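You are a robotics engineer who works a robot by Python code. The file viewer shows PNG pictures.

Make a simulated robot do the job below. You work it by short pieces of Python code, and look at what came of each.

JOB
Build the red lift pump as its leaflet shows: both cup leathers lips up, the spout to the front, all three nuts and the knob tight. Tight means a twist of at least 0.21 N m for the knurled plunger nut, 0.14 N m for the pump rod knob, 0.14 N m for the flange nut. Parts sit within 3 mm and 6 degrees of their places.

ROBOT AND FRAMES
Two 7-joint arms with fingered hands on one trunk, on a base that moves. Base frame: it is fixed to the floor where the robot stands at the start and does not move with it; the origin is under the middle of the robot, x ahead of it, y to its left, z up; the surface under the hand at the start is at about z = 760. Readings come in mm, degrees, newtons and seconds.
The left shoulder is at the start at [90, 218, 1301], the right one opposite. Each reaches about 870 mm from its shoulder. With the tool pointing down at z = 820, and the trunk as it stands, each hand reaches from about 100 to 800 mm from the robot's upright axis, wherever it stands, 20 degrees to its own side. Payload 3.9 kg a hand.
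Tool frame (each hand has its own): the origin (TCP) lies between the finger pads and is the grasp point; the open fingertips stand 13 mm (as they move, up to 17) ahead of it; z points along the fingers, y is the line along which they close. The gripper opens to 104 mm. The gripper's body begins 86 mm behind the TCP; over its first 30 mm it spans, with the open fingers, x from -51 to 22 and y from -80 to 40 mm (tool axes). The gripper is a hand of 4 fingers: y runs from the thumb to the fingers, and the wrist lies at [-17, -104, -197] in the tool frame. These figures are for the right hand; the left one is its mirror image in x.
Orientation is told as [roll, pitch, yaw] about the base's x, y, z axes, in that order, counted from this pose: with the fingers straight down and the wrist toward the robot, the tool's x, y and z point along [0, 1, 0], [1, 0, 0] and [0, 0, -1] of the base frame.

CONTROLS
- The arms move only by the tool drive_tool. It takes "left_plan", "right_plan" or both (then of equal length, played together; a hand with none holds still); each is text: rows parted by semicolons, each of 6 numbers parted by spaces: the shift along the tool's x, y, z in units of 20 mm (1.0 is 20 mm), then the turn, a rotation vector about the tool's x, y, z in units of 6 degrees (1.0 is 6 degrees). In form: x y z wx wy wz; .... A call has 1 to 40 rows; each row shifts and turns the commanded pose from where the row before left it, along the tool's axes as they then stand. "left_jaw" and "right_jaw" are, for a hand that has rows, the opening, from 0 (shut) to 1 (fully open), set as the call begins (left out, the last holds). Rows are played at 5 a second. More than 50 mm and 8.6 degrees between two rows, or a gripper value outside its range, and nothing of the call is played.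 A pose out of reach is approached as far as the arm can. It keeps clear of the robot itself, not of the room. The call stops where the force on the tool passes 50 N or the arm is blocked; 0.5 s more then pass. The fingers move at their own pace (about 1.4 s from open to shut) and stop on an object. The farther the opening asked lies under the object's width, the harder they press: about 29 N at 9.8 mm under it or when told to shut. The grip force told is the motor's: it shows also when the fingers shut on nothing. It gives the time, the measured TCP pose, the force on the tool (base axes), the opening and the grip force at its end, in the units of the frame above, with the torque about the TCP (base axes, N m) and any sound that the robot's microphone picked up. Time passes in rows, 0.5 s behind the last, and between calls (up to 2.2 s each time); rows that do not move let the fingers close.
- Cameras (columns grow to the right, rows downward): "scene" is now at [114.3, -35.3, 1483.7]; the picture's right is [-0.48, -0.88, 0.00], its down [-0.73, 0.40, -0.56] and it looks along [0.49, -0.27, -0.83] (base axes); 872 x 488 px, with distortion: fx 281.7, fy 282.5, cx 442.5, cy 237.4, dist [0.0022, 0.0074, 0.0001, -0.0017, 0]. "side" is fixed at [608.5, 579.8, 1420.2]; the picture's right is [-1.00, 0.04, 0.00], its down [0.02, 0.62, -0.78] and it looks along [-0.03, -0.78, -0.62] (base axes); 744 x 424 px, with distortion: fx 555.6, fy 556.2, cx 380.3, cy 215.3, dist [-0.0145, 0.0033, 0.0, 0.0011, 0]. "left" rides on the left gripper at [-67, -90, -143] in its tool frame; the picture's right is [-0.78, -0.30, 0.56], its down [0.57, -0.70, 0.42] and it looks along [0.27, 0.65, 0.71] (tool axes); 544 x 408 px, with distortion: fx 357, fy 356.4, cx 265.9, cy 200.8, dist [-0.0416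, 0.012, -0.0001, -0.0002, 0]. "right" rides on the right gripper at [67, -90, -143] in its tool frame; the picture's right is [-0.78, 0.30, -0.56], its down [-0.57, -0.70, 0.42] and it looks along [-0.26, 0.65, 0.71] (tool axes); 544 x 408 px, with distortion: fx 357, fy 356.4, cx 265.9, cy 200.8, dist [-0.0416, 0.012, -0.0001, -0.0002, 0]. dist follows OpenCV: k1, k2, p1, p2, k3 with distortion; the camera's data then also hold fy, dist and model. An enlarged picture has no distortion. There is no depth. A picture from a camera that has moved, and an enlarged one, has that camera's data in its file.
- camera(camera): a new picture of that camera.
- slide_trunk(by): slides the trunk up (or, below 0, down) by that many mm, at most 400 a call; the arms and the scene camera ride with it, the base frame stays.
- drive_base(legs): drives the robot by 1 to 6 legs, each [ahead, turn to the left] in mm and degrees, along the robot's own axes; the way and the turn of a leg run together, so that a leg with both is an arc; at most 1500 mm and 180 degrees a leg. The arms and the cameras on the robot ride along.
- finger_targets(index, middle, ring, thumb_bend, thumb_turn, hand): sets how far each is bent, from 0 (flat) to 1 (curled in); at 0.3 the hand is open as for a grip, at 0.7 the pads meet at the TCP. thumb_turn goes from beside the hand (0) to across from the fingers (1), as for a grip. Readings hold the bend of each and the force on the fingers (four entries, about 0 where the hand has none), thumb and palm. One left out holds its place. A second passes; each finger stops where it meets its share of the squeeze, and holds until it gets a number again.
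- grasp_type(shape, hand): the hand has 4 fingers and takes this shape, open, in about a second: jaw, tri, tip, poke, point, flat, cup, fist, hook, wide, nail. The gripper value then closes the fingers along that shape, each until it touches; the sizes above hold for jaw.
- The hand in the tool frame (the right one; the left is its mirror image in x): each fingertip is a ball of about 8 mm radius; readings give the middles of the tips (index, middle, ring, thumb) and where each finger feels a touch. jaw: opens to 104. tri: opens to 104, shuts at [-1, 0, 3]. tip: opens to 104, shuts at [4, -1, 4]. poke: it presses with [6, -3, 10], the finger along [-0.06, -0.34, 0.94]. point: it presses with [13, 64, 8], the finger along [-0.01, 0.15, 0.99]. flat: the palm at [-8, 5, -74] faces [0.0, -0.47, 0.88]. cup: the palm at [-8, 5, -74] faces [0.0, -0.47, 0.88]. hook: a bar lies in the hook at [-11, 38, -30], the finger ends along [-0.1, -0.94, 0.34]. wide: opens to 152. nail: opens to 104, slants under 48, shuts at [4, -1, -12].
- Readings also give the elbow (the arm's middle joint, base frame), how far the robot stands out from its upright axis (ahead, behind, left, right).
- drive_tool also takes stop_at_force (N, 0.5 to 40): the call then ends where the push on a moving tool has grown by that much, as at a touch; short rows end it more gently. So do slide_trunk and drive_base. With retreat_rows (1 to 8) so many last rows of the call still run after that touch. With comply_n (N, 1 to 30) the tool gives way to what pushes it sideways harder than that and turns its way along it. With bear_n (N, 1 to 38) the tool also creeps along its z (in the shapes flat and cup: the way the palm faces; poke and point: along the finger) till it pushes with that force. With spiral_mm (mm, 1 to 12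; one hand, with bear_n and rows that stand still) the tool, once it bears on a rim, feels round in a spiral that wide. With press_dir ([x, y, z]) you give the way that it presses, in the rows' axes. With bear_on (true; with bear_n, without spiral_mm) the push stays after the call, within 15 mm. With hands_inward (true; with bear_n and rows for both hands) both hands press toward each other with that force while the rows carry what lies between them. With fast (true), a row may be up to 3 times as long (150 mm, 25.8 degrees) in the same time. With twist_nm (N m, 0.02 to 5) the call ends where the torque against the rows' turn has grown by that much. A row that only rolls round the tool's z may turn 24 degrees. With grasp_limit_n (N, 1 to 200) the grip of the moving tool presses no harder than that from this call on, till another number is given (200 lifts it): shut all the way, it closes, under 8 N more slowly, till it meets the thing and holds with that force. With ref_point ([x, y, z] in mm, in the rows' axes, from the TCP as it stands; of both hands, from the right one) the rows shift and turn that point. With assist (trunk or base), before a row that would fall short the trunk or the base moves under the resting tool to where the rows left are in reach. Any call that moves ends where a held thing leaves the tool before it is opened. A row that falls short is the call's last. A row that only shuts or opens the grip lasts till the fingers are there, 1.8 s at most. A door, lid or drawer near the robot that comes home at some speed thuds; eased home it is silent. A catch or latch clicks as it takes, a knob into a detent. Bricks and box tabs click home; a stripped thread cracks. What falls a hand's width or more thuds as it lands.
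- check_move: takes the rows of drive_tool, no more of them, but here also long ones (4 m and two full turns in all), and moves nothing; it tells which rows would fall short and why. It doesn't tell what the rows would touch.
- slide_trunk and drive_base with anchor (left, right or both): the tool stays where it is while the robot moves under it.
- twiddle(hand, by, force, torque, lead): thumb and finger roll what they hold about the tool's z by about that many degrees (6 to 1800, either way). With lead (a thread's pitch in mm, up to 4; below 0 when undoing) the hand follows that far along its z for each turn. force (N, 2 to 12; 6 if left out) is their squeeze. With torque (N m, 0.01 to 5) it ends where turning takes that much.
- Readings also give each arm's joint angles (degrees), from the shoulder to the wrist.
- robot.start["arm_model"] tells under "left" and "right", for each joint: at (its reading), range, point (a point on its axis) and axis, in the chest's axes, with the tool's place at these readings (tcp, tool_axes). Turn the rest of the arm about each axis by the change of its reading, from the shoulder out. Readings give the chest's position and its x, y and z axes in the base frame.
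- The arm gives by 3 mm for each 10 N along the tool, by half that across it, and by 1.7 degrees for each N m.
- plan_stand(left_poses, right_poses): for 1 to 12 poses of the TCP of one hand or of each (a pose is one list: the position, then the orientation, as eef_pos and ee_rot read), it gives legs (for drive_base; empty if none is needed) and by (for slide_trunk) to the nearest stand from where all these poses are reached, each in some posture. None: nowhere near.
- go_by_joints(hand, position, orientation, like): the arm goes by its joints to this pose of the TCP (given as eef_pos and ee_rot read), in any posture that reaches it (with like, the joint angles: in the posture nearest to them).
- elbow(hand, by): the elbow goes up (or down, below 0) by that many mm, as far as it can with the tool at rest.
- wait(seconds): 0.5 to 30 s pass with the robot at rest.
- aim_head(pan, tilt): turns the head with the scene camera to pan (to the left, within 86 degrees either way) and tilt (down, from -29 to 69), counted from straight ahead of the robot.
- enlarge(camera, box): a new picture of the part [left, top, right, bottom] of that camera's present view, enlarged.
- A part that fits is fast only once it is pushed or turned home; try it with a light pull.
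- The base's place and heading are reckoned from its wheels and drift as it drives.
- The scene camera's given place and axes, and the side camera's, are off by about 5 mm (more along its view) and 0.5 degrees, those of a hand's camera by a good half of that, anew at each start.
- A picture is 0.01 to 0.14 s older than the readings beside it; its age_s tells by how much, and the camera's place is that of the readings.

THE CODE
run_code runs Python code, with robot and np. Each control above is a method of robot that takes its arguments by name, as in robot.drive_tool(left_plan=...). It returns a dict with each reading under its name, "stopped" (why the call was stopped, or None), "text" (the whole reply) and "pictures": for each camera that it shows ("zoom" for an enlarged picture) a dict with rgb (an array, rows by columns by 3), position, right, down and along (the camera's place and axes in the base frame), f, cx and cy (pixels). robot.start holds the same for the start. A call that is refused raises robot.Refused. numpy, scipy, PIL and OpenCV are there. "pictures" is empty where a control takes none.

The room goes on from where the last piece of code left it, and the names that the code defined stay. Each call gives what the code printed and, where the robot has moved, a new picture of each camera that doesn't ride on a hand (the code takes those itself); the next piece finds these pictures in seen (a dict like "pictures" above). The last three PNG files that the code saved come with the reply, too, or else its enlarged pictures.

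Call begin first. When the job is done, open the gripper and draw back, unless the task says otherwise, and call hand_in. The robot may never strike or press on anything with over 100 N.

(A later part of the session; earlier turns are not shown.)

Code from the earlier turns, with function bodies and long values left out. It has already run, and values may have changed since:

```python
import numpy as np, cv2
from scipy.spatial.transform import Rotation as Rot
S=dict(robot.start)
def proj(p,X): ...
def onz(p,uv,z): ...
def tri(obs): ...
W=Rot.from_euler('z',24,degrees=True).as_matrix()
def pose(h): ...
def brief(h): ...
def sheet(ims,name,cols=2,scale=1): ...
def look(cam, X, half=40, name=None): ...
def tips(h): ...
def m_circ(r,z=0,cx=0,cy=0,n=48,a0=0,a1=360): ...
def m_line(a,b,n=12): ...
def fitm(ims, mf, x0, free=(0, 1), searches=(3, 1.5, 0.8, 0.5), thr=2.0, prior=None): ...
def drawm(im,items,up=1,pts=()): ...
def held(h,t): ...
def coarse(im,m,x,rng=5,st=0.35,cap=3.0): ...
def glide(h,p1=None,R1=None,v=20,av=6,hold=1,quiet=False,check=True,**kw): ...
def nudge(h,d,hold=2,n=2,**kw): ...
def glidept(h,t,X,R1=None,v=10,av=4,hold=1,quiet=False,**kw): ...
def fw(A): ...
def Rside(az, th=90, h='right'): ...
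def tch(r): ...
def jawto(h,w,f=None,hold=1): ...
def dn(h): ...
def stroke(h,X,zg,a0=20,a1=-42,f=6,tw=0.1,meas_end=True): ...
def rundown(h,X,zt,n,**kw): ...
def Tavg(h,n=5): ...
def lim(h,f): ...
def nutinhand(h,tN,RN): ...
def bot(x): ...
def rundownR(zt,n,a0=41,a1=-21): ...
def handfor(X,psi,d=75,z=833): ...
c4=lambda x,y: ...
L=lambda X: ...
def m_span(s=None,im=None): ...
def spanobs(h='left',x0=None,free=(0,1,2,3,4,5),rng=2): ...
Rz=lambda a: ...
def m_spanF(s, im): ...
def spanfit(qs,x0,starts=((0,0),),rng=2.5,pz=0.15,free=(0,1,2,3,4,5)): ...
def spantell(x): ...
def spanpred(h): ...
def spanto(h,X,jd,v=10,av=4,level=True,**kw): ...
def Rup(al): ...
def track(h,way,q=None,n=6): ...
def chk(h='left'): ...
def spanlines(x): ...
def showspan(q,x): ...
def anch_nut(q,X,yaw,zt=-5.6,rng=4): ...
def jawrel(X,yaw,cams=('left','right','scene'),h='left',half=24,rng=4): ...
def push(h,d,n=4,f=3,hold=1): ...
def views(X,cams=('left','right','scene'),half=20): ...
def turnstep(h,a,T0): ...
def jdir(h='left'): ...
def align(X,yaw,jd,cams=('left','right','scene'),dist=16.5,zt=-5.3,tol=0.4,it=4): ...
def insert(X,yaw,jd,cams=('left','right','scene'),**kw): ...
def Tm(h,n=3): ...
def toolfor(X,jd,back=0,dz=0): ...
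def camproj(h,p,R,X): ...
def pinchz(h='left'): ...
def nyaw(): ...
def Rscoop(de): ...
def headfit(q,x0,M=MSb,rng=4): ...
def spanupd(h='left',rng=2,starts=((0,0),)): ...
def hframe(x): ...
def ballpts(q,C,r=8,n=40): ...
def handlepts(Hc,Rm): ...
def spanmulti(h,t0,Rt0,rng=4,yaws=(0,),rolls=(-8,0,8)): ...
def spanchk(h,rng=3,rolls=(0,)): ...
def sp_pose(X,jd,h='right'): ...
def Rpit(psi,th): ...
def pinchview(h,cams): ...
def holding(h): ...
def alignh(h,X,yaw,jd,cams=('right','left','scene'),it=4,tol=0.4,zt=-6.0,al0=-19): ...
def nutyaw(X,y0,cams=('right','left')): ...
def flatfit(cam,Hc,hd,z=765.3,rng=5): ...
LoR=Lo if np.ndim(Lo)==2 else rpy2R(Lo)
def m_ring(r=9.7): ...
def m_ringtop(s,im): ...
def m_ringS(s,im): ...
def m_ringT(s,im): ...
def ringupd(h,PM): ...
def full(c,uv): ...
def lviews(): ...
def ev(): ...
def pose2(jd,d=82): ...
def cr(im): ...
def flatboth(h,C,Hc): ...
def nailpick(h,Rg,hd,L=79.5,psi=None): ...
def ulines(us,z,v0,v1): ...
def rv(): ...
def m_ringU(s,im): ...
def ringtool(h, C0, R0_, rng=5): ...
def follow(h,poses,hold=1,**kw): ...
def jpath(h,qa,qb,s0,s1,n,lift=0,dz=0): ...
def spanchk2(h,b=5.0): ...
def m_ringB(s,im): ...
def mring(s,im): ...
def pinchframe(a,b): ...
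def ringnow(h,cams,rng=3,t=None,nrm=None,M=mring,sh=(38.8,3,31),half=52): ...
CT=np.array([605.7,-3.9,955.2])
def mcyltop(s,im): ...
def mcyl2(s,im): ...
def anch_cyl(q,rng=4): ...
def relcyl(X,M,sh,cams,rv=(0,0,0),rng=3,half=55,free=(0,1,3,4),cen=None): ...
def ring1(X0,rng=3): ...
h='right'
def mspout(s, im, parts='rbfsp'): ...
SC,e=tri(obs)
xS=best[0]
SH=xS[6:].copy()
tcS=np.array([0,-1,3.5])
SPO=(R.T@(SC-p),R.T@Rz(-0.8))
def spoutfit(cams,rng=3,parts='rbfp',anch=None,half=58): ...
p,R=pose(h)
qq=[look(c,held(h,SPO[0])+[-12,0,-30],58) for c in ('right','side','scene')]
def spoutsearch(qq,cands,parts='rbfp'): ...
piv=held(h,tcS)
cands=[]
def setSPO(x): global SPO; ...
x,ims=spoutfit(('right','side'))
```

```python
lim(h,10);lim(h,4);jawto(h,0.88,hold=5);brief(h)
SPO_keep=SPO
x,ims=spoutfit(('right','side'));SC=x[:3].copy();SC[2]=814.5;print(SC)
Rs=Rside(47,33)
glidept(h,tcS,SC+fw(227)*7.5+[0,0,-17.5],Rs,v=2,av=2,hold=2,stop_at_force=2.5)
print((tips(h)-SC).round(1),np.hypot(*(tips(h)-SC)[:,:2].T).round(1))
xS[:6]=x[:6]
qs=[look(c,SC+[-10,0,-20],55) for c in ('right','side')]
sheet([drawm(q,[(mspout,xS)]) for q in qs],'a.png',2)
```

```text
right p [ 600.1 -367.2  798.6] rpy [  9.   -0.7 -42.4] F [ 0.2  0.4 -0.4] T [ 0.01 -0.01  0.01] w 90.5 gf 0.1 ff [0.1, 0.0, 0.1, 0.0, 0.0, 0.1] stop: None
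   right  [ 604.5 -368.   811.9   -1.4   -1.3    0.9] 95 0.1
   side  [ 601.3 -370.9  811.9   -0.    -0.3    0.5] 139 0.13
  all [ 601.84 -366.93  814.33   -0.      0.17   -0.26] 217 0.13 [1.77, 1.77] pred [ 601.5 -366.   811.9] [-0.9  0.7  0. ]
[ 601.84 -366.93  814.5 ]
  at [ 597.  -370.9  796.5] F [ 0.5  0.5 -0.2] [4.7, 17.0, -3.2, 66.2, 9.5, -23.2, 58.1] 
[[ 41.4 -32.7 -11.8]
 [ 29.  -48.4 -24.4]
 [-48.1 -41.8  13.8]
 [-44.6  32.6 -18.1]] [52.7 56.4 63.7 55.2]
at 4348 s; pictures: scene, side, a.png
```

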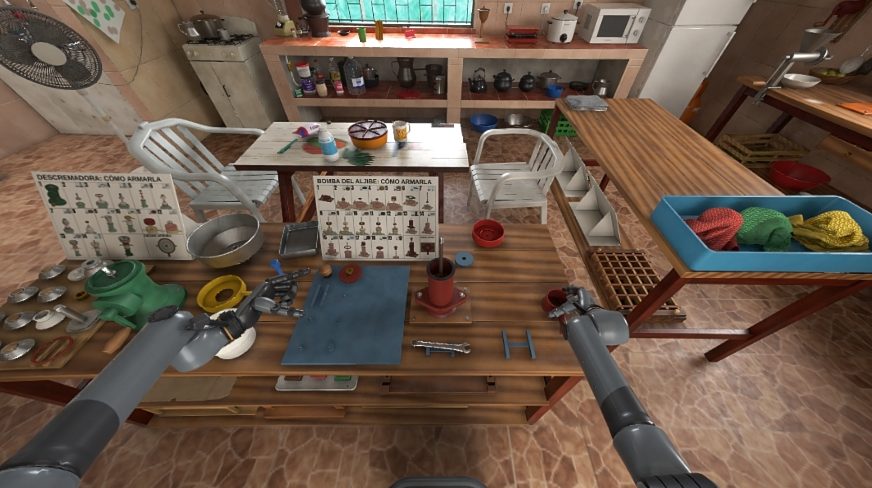

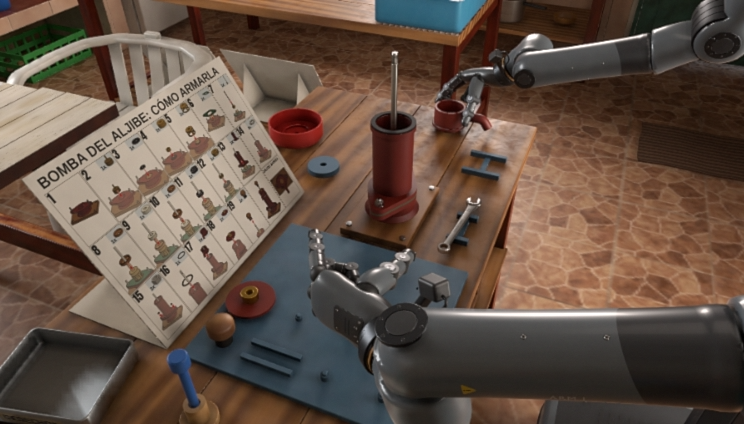

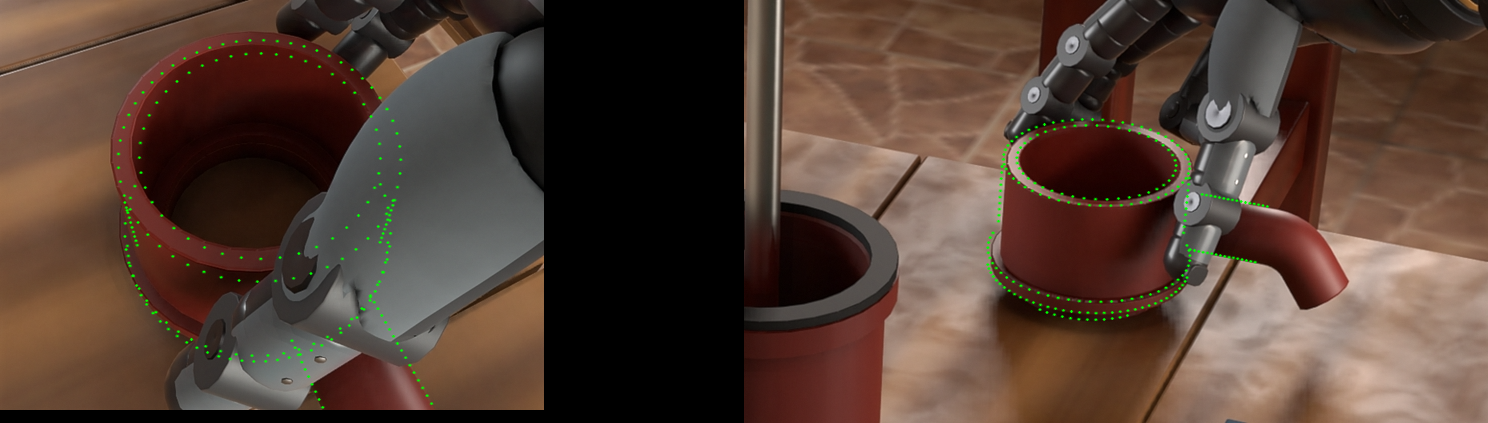

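```python
jawto(h,0.3,f=4,hold=6);brief(h);print(tch(S))
for f in (10,18,26):
    lim(h,f);brief(h);print(tch(S))
print((tips(h)-SC).round(1))
p,R=pose(h);SPO=(R.T@(SC-p),R.T@np.eye(3))
x,ims=spoutfit(('right','side'));setSPO(x)
p,R=pose(h);glide(h,p+[0,0,14],v=2,hold=3);print(tch(S))
x,ims2=spoutfit(('right','side'))
sheet(ims+ims2,'a.png',2)
```

```text
right p [ 596.7 -372.8  799.3] rpy [ 32.8  -0.1 -43. ] F [ 0.8  0.1 -0.7] T [ 0.01  0.03 -0.04] w 64.5 gf 4.2 ff [2.3, 1.3, 0.0, 0.0, 3.9, 0.0] stop: None
['right_touch: [[10.2, 35.9, 3.0], [-9.6, 33.2, 5.2], -, [0.8, -36.0, 2.9]]']
right p [ 596.9 -373.2  799.5] rpy [ 32.8  -0.2 -43.1] F [ 0.7 -0.1 -0.3] T [-0.05 -0.   -0.02] w 64.7 gf 10.0 ff [6.2, 3.9, 0.1, 0.0, 9.9, 0.0] stop: None
['right_touch: [[10.0, 34.6, 4.5], [-9.4, 32.7, 6.0], -, [1.6, -36.0, 3.7]]']
right p [ 596.7 -373.   799.3] rpy [ 32.8  -0.1 -43. ] F [ 0.4 -0.5  0.1] T [-0.    0.01  0.01] w 62.5 gf 17.9 ff [9.6, 8.1, 0.0, 0.0, 17.8, 0.0] stop: None
['right_touch: [[10.0, 36.2, 3.1], [-9.1, 33.1, 4.2], -, [1.0, -36.2, 3.2]]']
right p [ 596.4 -372.9  799.4] rpy [ 32.8  -0.1 -43. ] F [-0.6 -0.3 -0.1] T [ 0.02  0.02 -0.02] w 60.4 gf 26.1 ff [12.8, 11.0, 0.0, 0.0, 24.3, 0.1] stop: None
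['right_touch: [[10.7, 35.1, 3.7], [-9.4, 32.9, 5.4], -, [0.9, -35.1, 2.8]]']
[[ 31.8 -26.1 -12.6]
 [ 17.5 -36.6 -23.5]
 [-48.9 -47.   22.3]
 [-34.7  23.1 -17.7]]
   right  [ 604.7 -365.4  814.5   -0.1   -1.2    0.9] 90 0.1
   side  [ 599.6 -365.7  814.5   -0.    -0.     0.3] 136 0.12
  all [ 601.19 -364.89  816.2     0.06   -0.11    0.49] 232 0.11 [2.17, 2.17] pred [ 601.8 -366.9  814.5] [0. 0. 0.]
  in tool [16.7 -1.9 -9.2] [ 0.54  0.   -0.84]
right p [ 596.7 -374.   813. ] rpy [ 33.   -0.3 -43.1] F [-0.3  0.2 -5.4] T [-0.04 -0.07 -0.03] w 60.2 gf 26.4 ff [13.6, 10.1, 0.0, 0.0, 23.2, 0.0] stop: None
['right_touch: [[9.3, 35.9, 4.2], [-8.4, 32.7, 5.4], -, [0.9, -35.8, 3.2]]']
   right  [ 602.3 -367.9  829.8    4.4   -4.4    0.6] 108 0.1
   side  [ 597.9 -368.   829.8    0.7   -1.4    3. ] 66 0.22
  all [ 599.63 -366.58  832.04    0.87   -0.76    1.12] 108 0.19 [1.89, 1.89] pred [ 601.4 -366.1  829.8] [ 0.1 -0.4  0.4]
at 4354 s; pictures: scene, side, a.png
```

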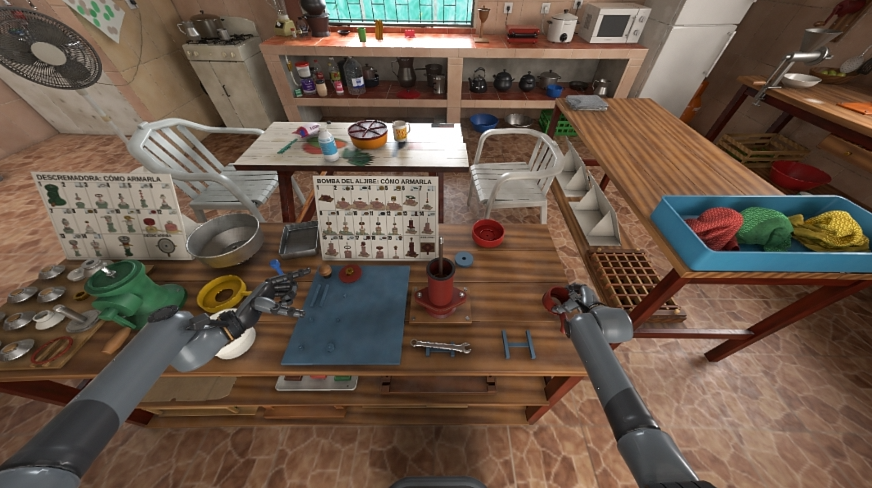

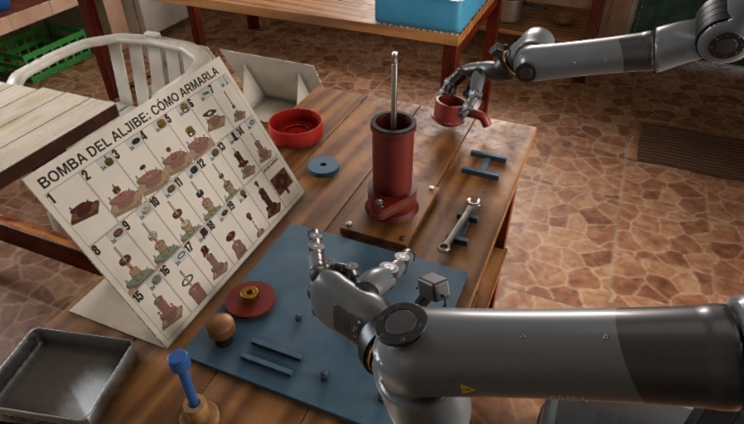

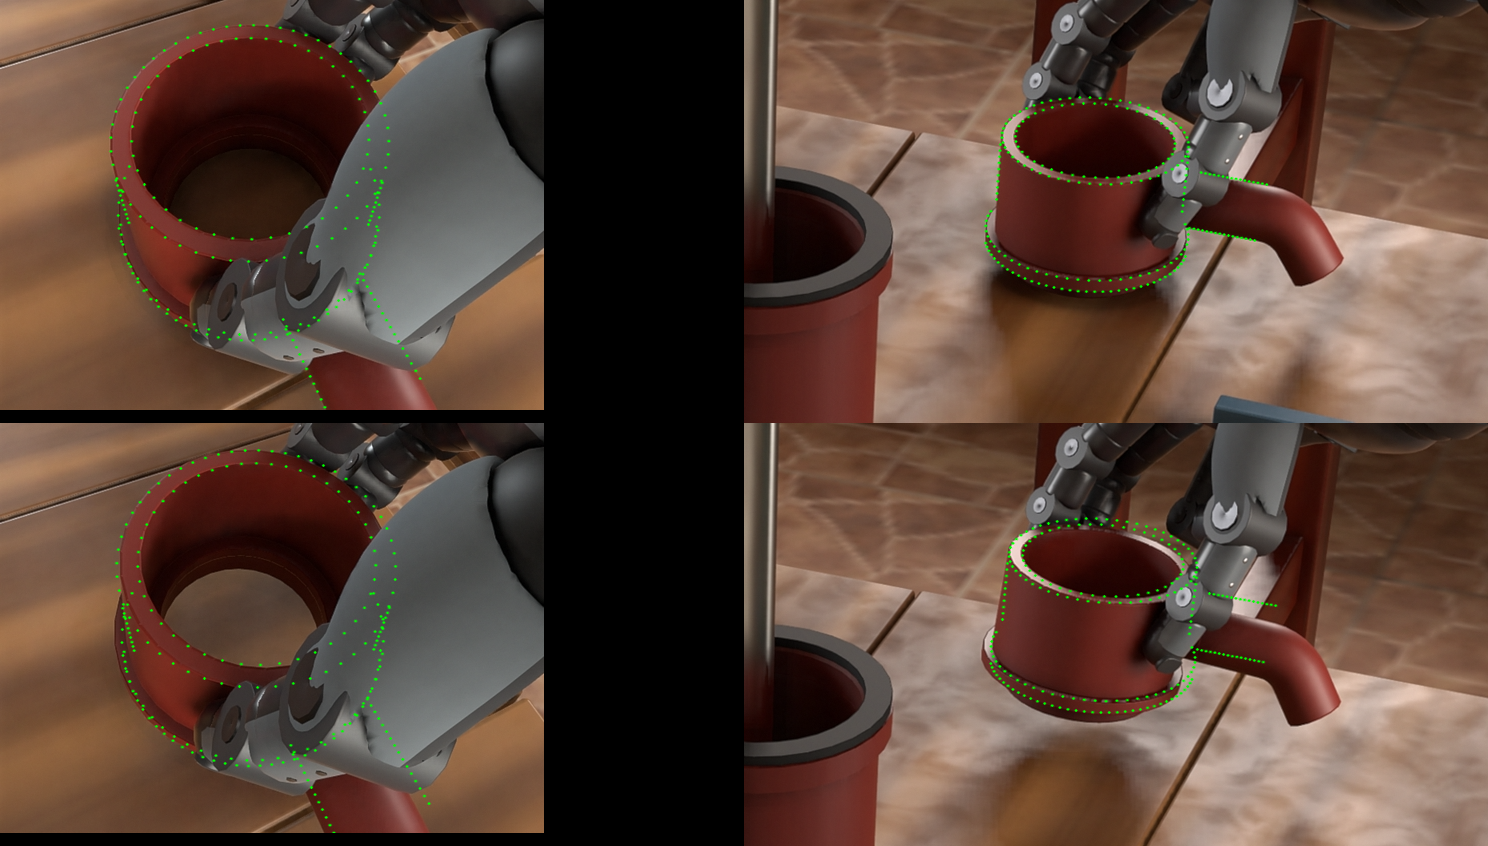

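```python
p,R=pose(h);SPO=(SPO[0]+R.T@np.array([-1.5,-1.5,-1.]),R.T@Rot.from_rotvec(np.radians([4.4,-4.4,0.6])).as_matrix())
x,ims=spoutfit(('right','side'));setSPO(x)
glidept(h,SPO[0],SC+[0,20,40],SPO[1].T,v=3,av=1.5,hold=3);print(tch(S))
x,ims=spoutfit(('right','side'));setSPO(x)
sheet(ims,'a.png',2)
Rw=SPO[1].T
track(h,[((600,-300,950),Rw),((600,-150,1130),Rw),((598,-10,1130),Rw),((598,-10,988),Rw)])
```

```text
right  [ 602.9 -367.9  828.8    4.6   -4.8    1. ] 105 0.1
   side  [ 598.6 -367.6  828.8    4.7   -4.4    0.7] 128 0.11
  all [ 600.09 -367.55  829.97    4.57   -4.5     0.67] 224 0.13 [1.83, 1.83] pred [ 599.9 -367.6  828.8] [ 4.4 -4.4  0.6]
  in tool [ 15.1  -1.9 -10.4] [ 0.45  0.   -0.89]
  at [ 602.8 -345.1  854.6] F [-0.2 -0.1 -5. ] [2.9, 14.0, -2.5, 77.3, -1.1, -37.1, 61.7] 
['right_touch: [[9.5, 36.3, 3.9], [-8.8, 33.0, 5.7], -, [0.6, -35.0, 3.8]]']
   right  [ 602.3 -346.7  854.6    1.1   -0.5   -0.4] 106 0.1
   side  [ 599.8 -343.8  854.6    1.5   -0.9   -0.2] 123 0.14
  all [ 601.51 -346.71  853.65    1.39   -1.02   -0.14] 236 0.1 [1.09, 1.09] pred [ 602.8 -345.1  854.6] [0.1 0.1 0. ]
  in tool [ 12.9  -1.6 -10.5] [ 0.42  0.   -0.91]
    0.5 [  2.  13.  -4.  89.  -4. -48.  63.] 0.0 36 [ 109. -285. 1077.]
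    1.0 [  2.  12.  -5.  98.  -6. -59.  63.] 0.0 35 [ 113. -279. 1076.]
    0.5 [  7.   7. -11. 109. -12. -76.  66.] 0.0 30 [ 138. -251. 1077.]
    1.0 [ 18.   2. -17. 113. -18. -92.  69.] 0.0 23 [ 189. -216. 1091.]
    0.5 [ 21.  -3. -24. 108. -24. -93.  75.] 0.0 20 [ 198. -187. 1098.]
    1.0 [ 25.  -8. -30. 100. -28. -94.  82.] 0.0 15 [ 209. -157. 1109.]
    0.5 [ 18.  -6. -33.  96. -29. -85.  87.] 0.0 17 [ 183. -172. 1094.]
    1.0 [ 14.  -4. -35.  88. -30. -76.  93.] 0.0 19 [ 166. -183. 1086.]
at 4358 s; pictures: scene, side, a.png
```

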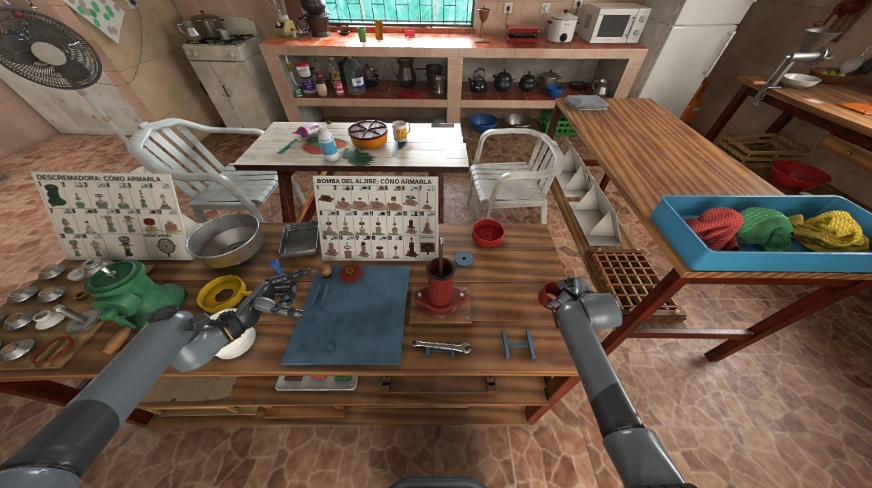

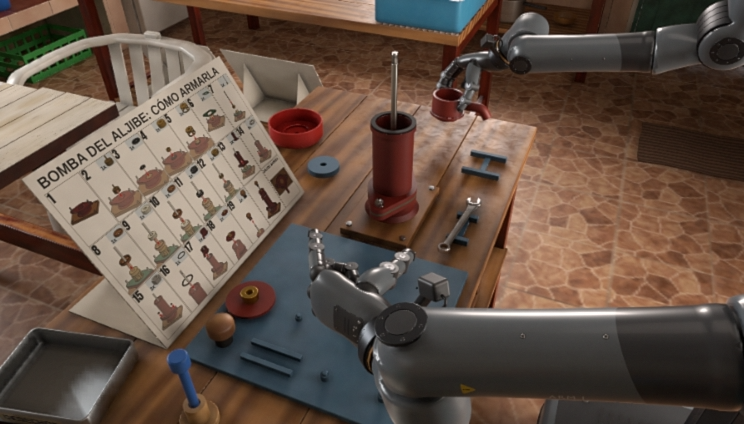

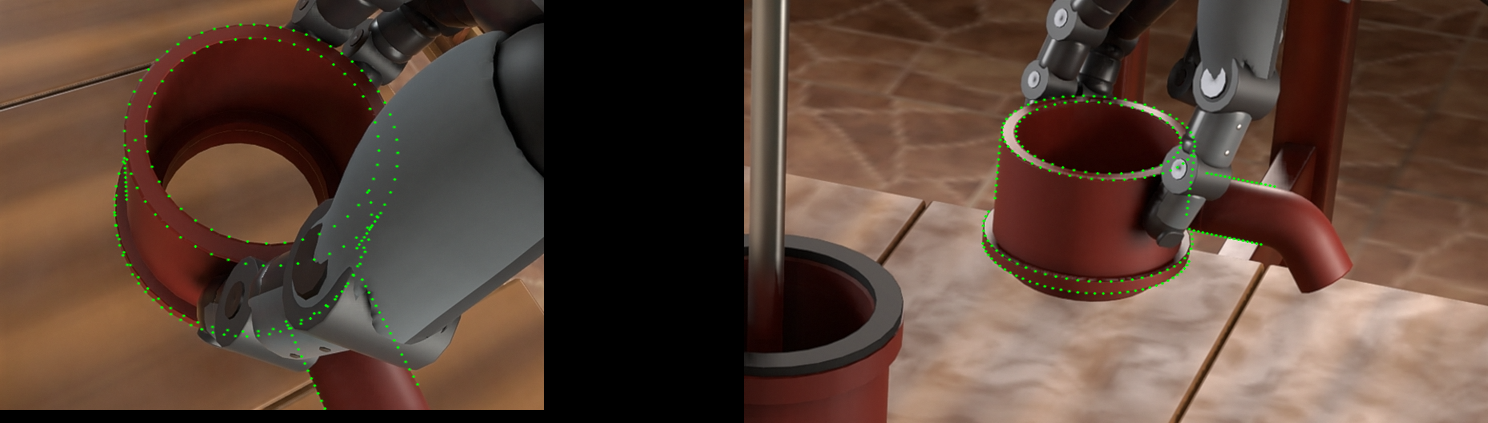

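```python
for pp,Rl in [((520,110,935),LoR),((520,130,935),Rz(-10)@LoR),((540,130,940),Rz(-20)@LoR),((500,120,930),Rz(-10)@LoR)]:
    print(pp,[camproj('left',np.array(pp,float),Rl,X) for X in (CT,CT+[0,0,60])])
glide('left',(520,135,935),Rz(-10)@LoR,v=20,hold=1)
glide(h,(600,-300,950),SPO[1].T,v=10,hold=0)
glide(h,(598,-150,1060),SPO[1].T,v=10,hold=3);print(tch(S))
x,ims=spoutfit(('right','side','scene'));setSPO(x)
sheet(ims+[robot.camera(camera='left')['pictures']['left']['rgb']],'a.png',2)
```

```text
(520, 110, 935) [(array([368.35, 226.3 ]), array([ 404.13,  217.45, 1025.81])), (array([428.69, 178.64]), array([ 404.13,  217.45, 1025.81]))]
(520, 130, 935) [(array([361.28, 210.96]), array([ 424.55,  255.94, 1025.81])), (array([417.28, 165.15]), array([ 424.55,  255.94, 1025.81]))]
(540, 130, 940) [(array([347.59, 207.7 ]), array([ 467.87,  270.6 , 1030.81])), (array([403.64, 160.78]), array([ 467.87,  270.6 , 1030.81]))]
(500, 120, 930) [(array([349.71, 188.01]), array([ 404.55,  245.94, 1020.81])), (array([403.9 , 141.29]), array([ 404.55,  245.94, 1020.81]))]
left p [520. 135. 935.] rpy [-80.    0.1   2.3] F [-0.6  0.1  0. ] T [ 0.01  0.01 -0.04] w 95.6 gf 0.0 ff [0.0, 0.0, 0.1, 0.0, 0.0, 0.0] stop: None
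right p [ 598.6 -301.3  951.4] rpy [ 25.   -0.4 -43.4] F [ 0.1  0.2 -5.9] T [-0.02 -0.06  0.02] w 58.0 gf 25.3 ff [14.6, 11.2, 0.0, 0.0, 25.0, 0.1] stop: None
right p [ 601.1 -149.6 1058.4] rpy [ 24.6   0.  -43.4] F [-0.3 -0.1 -4.9] T [-0.06 -0.07 -0.01] w 56.7 gf 26.1 ff [14.7, 10.4, 0.0, 0.0, 23.9, 0.1] stop: None
['right_touch: [[9.1, 37.3, 4.7], [-8.7, 31.6, 4.6], -, [1.6, -35.3, 2.6]]']
   right  [ 606.1 -142.6 1073.3    2.8   -2.6   -0.1] 121 0.1
   side  [ 604.  -142.1 1073.3    1.8   -3.    10.1] 107 0.14
   scene  [ 605.1 -142.9 1073.3    2.7   -2.5   -0.1] 54 0.14
  all [ 605.6  -142.76 1073.54    1.9    -0.4     2.34] 180 0.19 [0.93, 0.87, 0.14] pred [ 605.  -143.2 1073.3] [-0.1  0.4  0.2]
  in tool [ 13.6  -1.5 -10.4] [ 0.39  0.02 -0.92]
at 4372 s; pictures: scene, side, a.png
```

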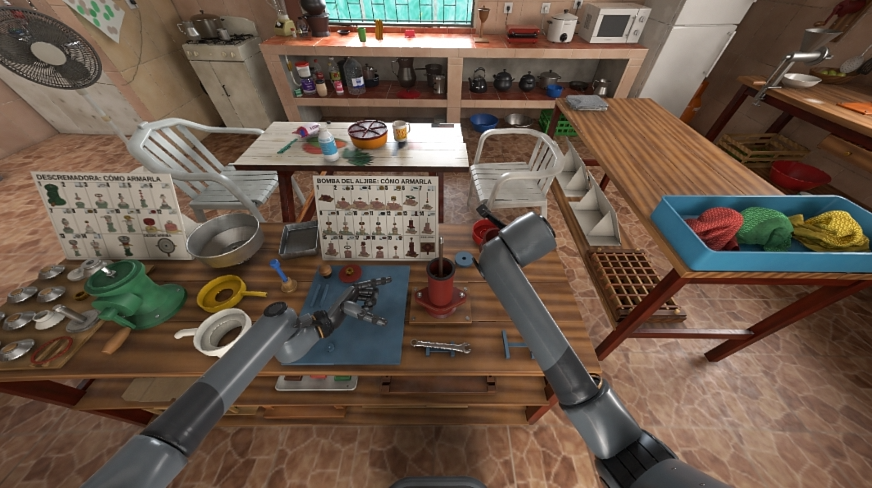

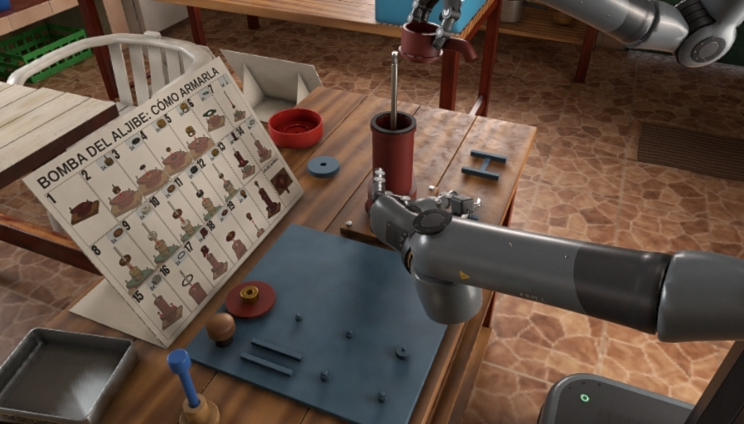

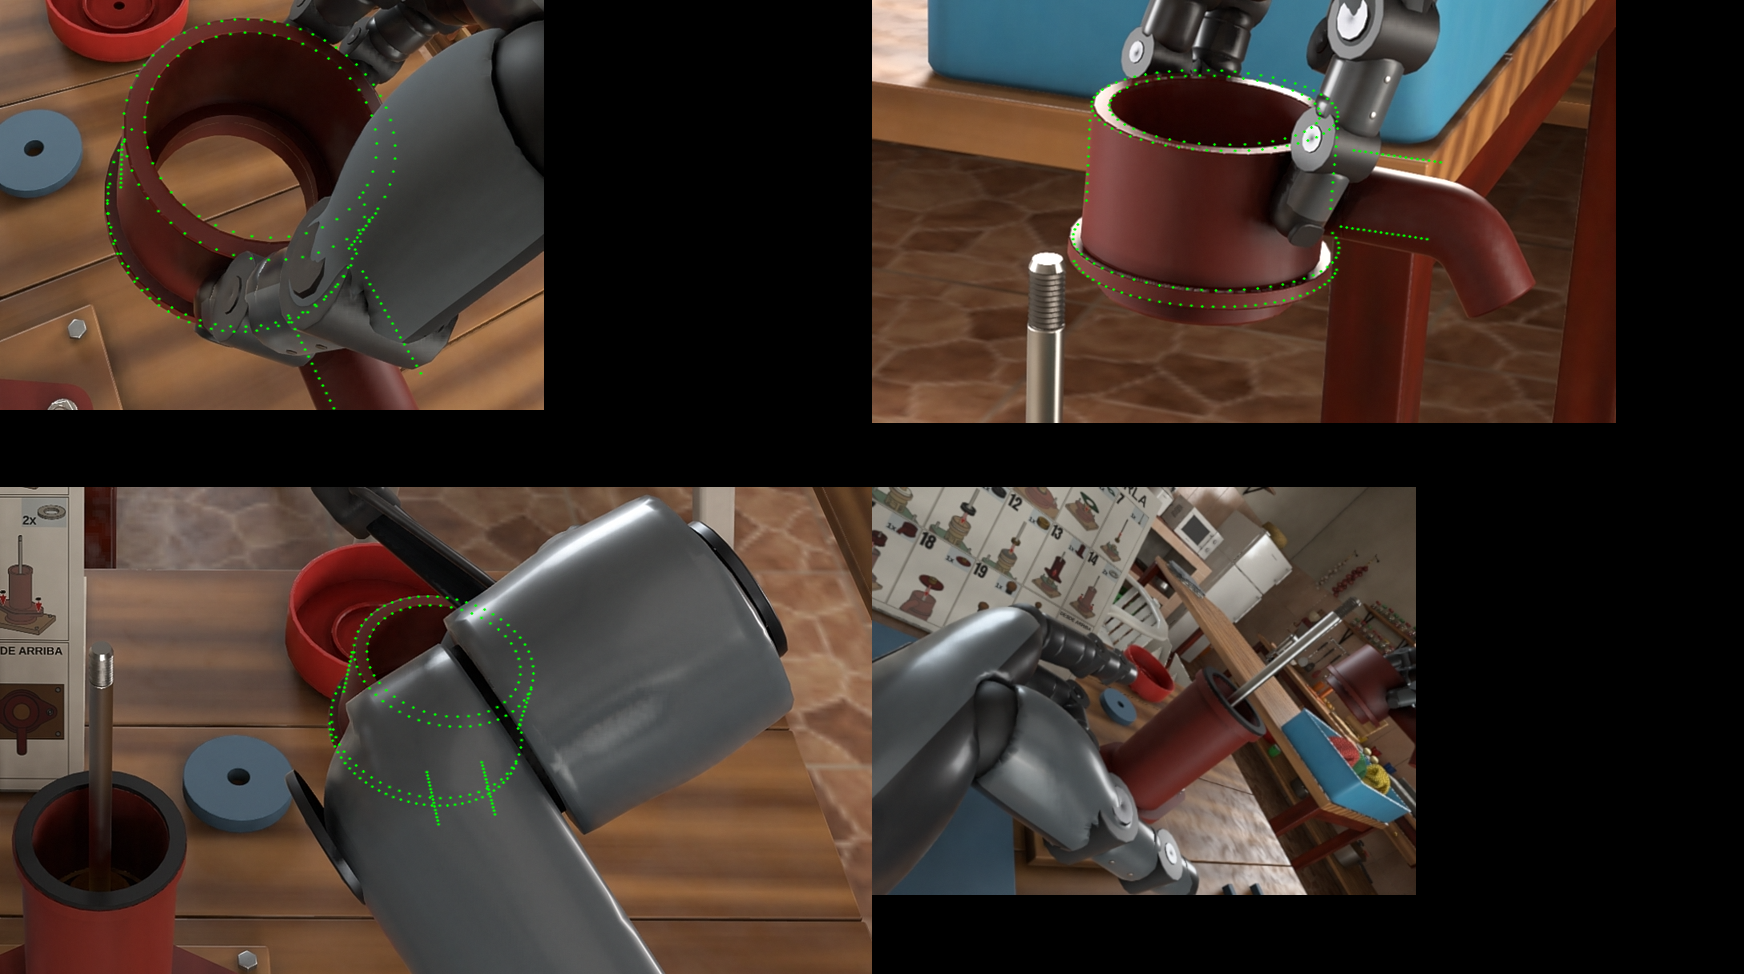

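```python
def spoutfit(cams,rng=3,parts='rbfp',anch=None,half=58,cen=(-12,0,-30)):
    p,R=pose(h);X=p+R@SPO[0];Rm=R@SPO[1];mspout.at=X;mspout.R=Rm;rv=np.degrees(Rot.from_matrix(Rm).as_rotvec())
    M=lambda s,im:mspout(s,im,parts);obs=[];qq=[]
    for k,c in enumerate(cams):
        q=look(c,X+cen,half)
        if anch is not None and c!=h: q=anch(q)
        res=[]
        for da in ((0,1.5,3) if k==0 else (0,)):
            rv1=np.degrees((Rot.from_rotvec(R[:,1]*np.radians(da))*Rot.from_rotvec(np.radians(rv))).as_rotvec())
            res.append(fitm([q],M,coarse(q,M,np.r_[X,rv1,SH],rng,st=0.25),free=(0,1,3,4,5) if k==0 else (0,1),searches=(1.5,1,.6,.4),prior=np.array([0,0,.05,.05,.05]) if k==0 else None))
        x,n,m=max(res,key=lambda t:t[1])
        if k==0: rv=x[3:6].copy()
        print('  ',c,q.get('fit',''),x[:6].round(1),n,m);obs.append((q,proj(q,x[:3])));qq.append(q)
    Y,e=tri(obs if anch is None else obs[1:]);qa=[]
    for q,uv in obs:
        q2=dict(q);q2['position']=q['position']+(Y-onz(q,uv,Y[2]));qa.append(q2)
    x,n,m=fitm(qa,M,np.r_[Y,rv,SH],free=(0,1,2,3,4,5),searches=(1.2,.8,.5,.35));print('  all',x[:6].round(2),n,m,e,'pred',X.round(1))
    return x,[drawm(q,[(M,x)]) for q in qa]
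p,R=pose(h);SPO=(SPO[0],R.T@Rot.from_rotvec(np.radians([2.8,-2.6,0])).as_matrix())
Rl=Rot.from_rotvec(np.radians([-1,1,0])).as_matrix()@R
glidept(h,SPO[0],(605.7,-90,1155),Rl,v=18,hold=0)
glidept(h,SPO[0],(605.7,-4,1155),Rl,v=16,hold=1)
r=glidept(h,SPO[0],(605.7,-4,1100),Rl,v=16,hold=1,stop_at_force=4)
print(tch(S))
sheet([robot.camera(camera='right')['pictures']['right']['rgb'],look('side',np.array([605,-4,1060.]),70)['rgb']],'a.png',2)
```

```text
at [ 604.9  -89.9 1155.4] F [-0.5 -0.9 -4.7] [26.6, 13.7, -30.1, 111.5, -8.1, -99.6, 86.0] 
  at [ 606.1   -5.6 1155.4] F [ 0.2  0.1 -4.7] [36.2, 11.6, -41.4, 104.0, -5.9, -102.6, 98.6] 
  at [ 604.1   -3.1 1101.2] F [ 0.1 -0.8 -5.4] [31.3, 12.0, -44.6, 100.8, -8.9, -96.0, 101.5] 
['right_touch: [[10.1, 37.3, 3.5], [-7.7, 31.6, 3.5], -, [1.1, -35.1, 2.8]]']
at 4380 s; pictures: scene, side, a.png
```

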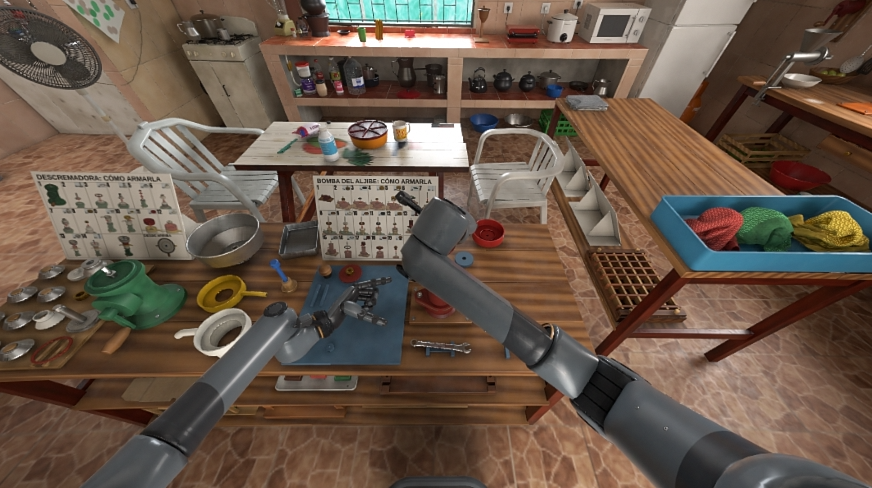

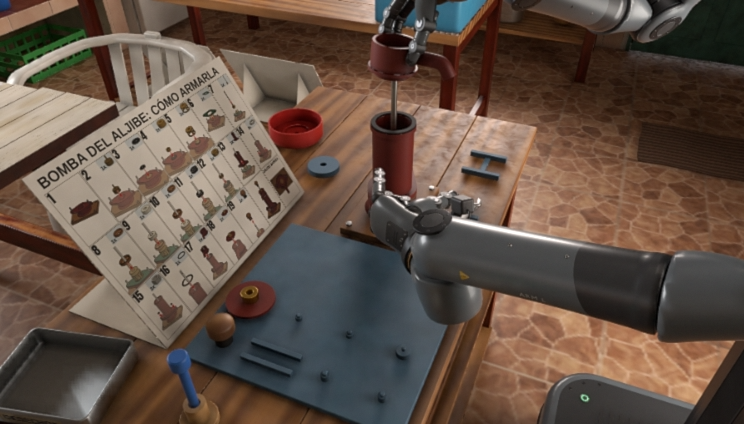

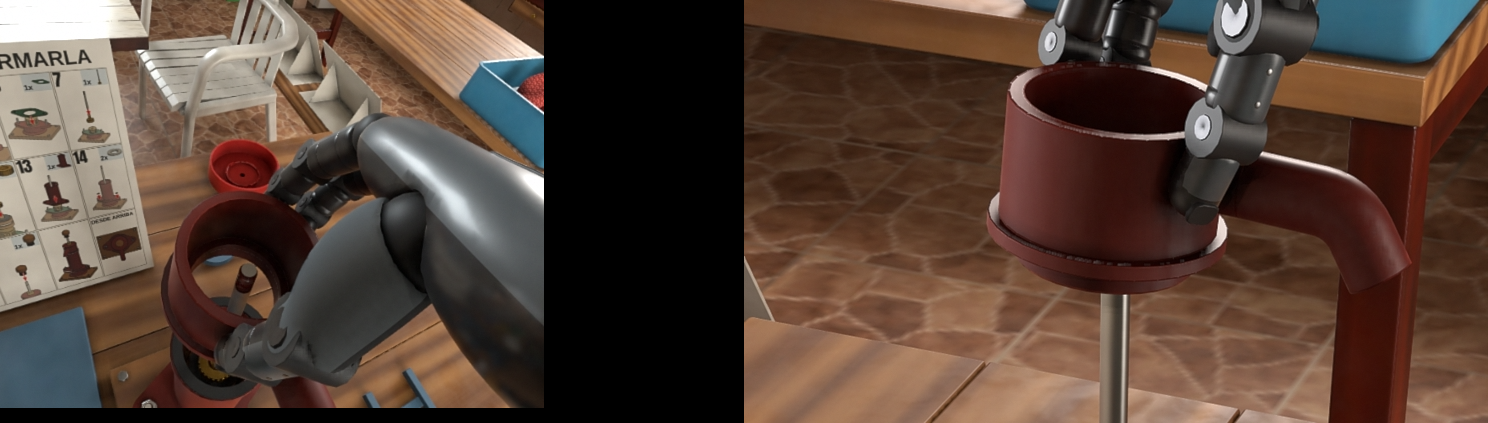

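```python
x,ims=spoutfit(('right','side','left'));setSPO(x)
a=SPO[1][:,2];print('hand tilt when level',np.degrees(np.arcsin(a[0])).round(1),'rod top in tool when seated',(SPO[0]+a*79).round(1))
def mcyl3(s,im):
    v=im['position']-CT;a=np.degrees(np.arctan2(v[1],v[0]));b=np.degrees(np.arccos(36/np.hypot(v[0],v[1])));o=[m_circ(39.6,-0.2,n=30,a0=a-75,a1=a+75),m_circ(39.75,-8,n=30,a0=a-75,a1=a+75),m_circ(38.8,3,cx=0,cy=-0.4,n=30,a0=a-85,a1=a+85)]
    for sg in (1,-1):
        c=np.radians(a+sg*b);o.append(m_line([36*np.cos(c),36*np.sin(c),-16],[36*np.cos(c),36*np.sin(c),-45],14))
    return np.vstack(o)
def anch3(q,rng=4):
    # shift across the line of sight
    x0=np.r_[CT,0,0,0];v=q['position']-CT;v/=np.linalg.norm(v);e1=np.cross([0,0,1],v);e1/=np.linalg.norm(e1);e2=np.cross(v,e1);best=None
    for a in np.arange(-rng,rng+.1,1.5):
        for b in np.arange(-rng,rng+.1,1.5):
            if a*a+b*b>rng*rng+.1: continue
            x,n,m=fitm([q],mcyl3,np.r_[CT+a*e1+b*e2,0,0,0],free=(0,1,2),searches=(1.0,.6,.35),prior=np.array([.01,.01,.01]))
            if best is None or n>best[1]: best=(x,n,m)
    x,n,m=best;d=x[:3]-CT;d-=v*(d@v);q2=dict(q);q2['position']=q['position']-d;q2['fit']=(d.round(1),n,m);return q2
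qq=[anch3(look(c,CT+[-12,0,15],58)) for c in ('left','side')];print([q['fit'] for q in qq])
sheet(ims+[drawm(q,[(mcyl3,np.r_[CT,0,0,0])]) for q in qq],'a.png',2)
```

```text
right  [ 603.4   -1.9 1101.2    3.5   -3.6   -0.3] 123 0.09
   side  [ 601.4    1.4 1101.2    3.5   -3.6   -0.3] 111 0.12
   left  [ 610.3   -8.3 1101.2    3.5   -3.6   -0.3] 84 0.16
  all [ 604.08   -1.65 1099.56    3.81   -3.54   -0.73] 284 0.15 [0.41, 1.35, 1.59] pred [ 604.1   -3.1 1101.2]
  in tool [14.  -2.5 -8.5] [ 0.31  0.   -0.95]
hand tilt when level 18.1 rod top in tool when seated [ 38.5  -2.4 -83.6]
[(array([1.1, 0.4, 1.4]), 89, 0.1), (array([-1. , -0.4, -0. ]), 101, 0.05)]
at 4380 s; pictures: a.png
```

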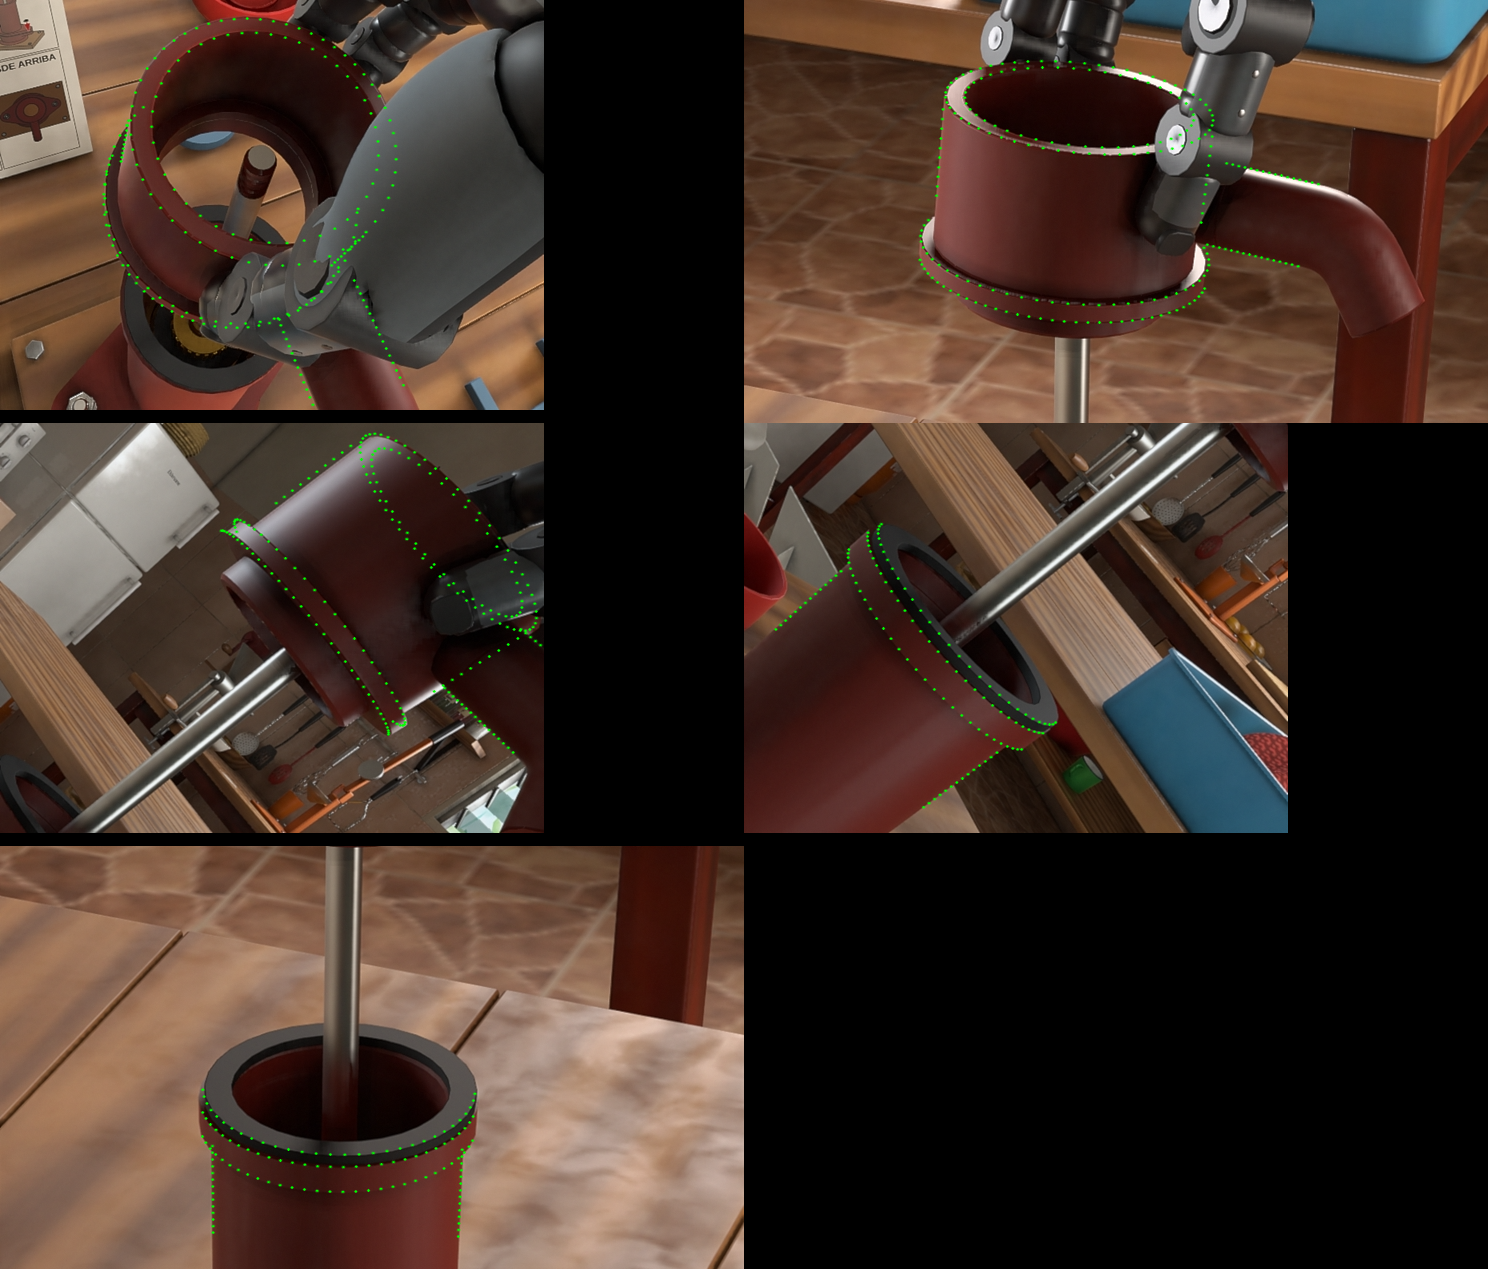

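```python
def spig(): return SPO[0]+SPO[1]@np.array([0,0,-54.5])
def lev(extra=1.0):
    R1=SPO[1].T;return Rot.from_rotvec(R1[:,1]*np.radians(-extra)).as_matrix()@R1
r=glidept(h,spig(),CT+[0,0,10],lev(1.2),v=16,av=3,hold=2,stop_at_force=4)
x,ims=spoutfit(('right','side','left'),anch=anch3,half=62,cen=np.array([-12,0,-45]),parts='rbfp');setSPO(x)
print('spigot rel. cylinder',(held(h,spig())-CT).round(2))
sheet(ims,'a.png',2)
```

```text
at [605.8  -4.4 964.3] F [-0.2 -0.1 -5.4] [30.5, 11.5, -48.6, 90.4, -8.7, -90.7, 102.0] 
   right  [ 609.5   -4.6 1018.7   -0.5    1.6    1.2] 108 0.12
   side (array([-0.9, -0.3, -0. ]), 91, 0.05) [ 607.5   -5.4 1018.7   -0.5    1.6    1.2] 95 0.18
   left (array([1.2, 0.4, 1.4]), 92, 0.1) [ 607.2   -4.9 1018.7   -0.5    1.6    1.2] 74 0.18
  all [ 607.13   -5.17 1019.     -0.92    0.33    1.04] 330 0.15 [0.0, 0.0] pred [ 606.8   -3.2 1018.7]
  in tool [12.8 -0.9 -9.1] [ 0.3  -0.01 -0.95]
spigot rel. cylinder [ 1.12 -2.14  9.31]
at 4384 s; pictures: scene, side, a.png
```

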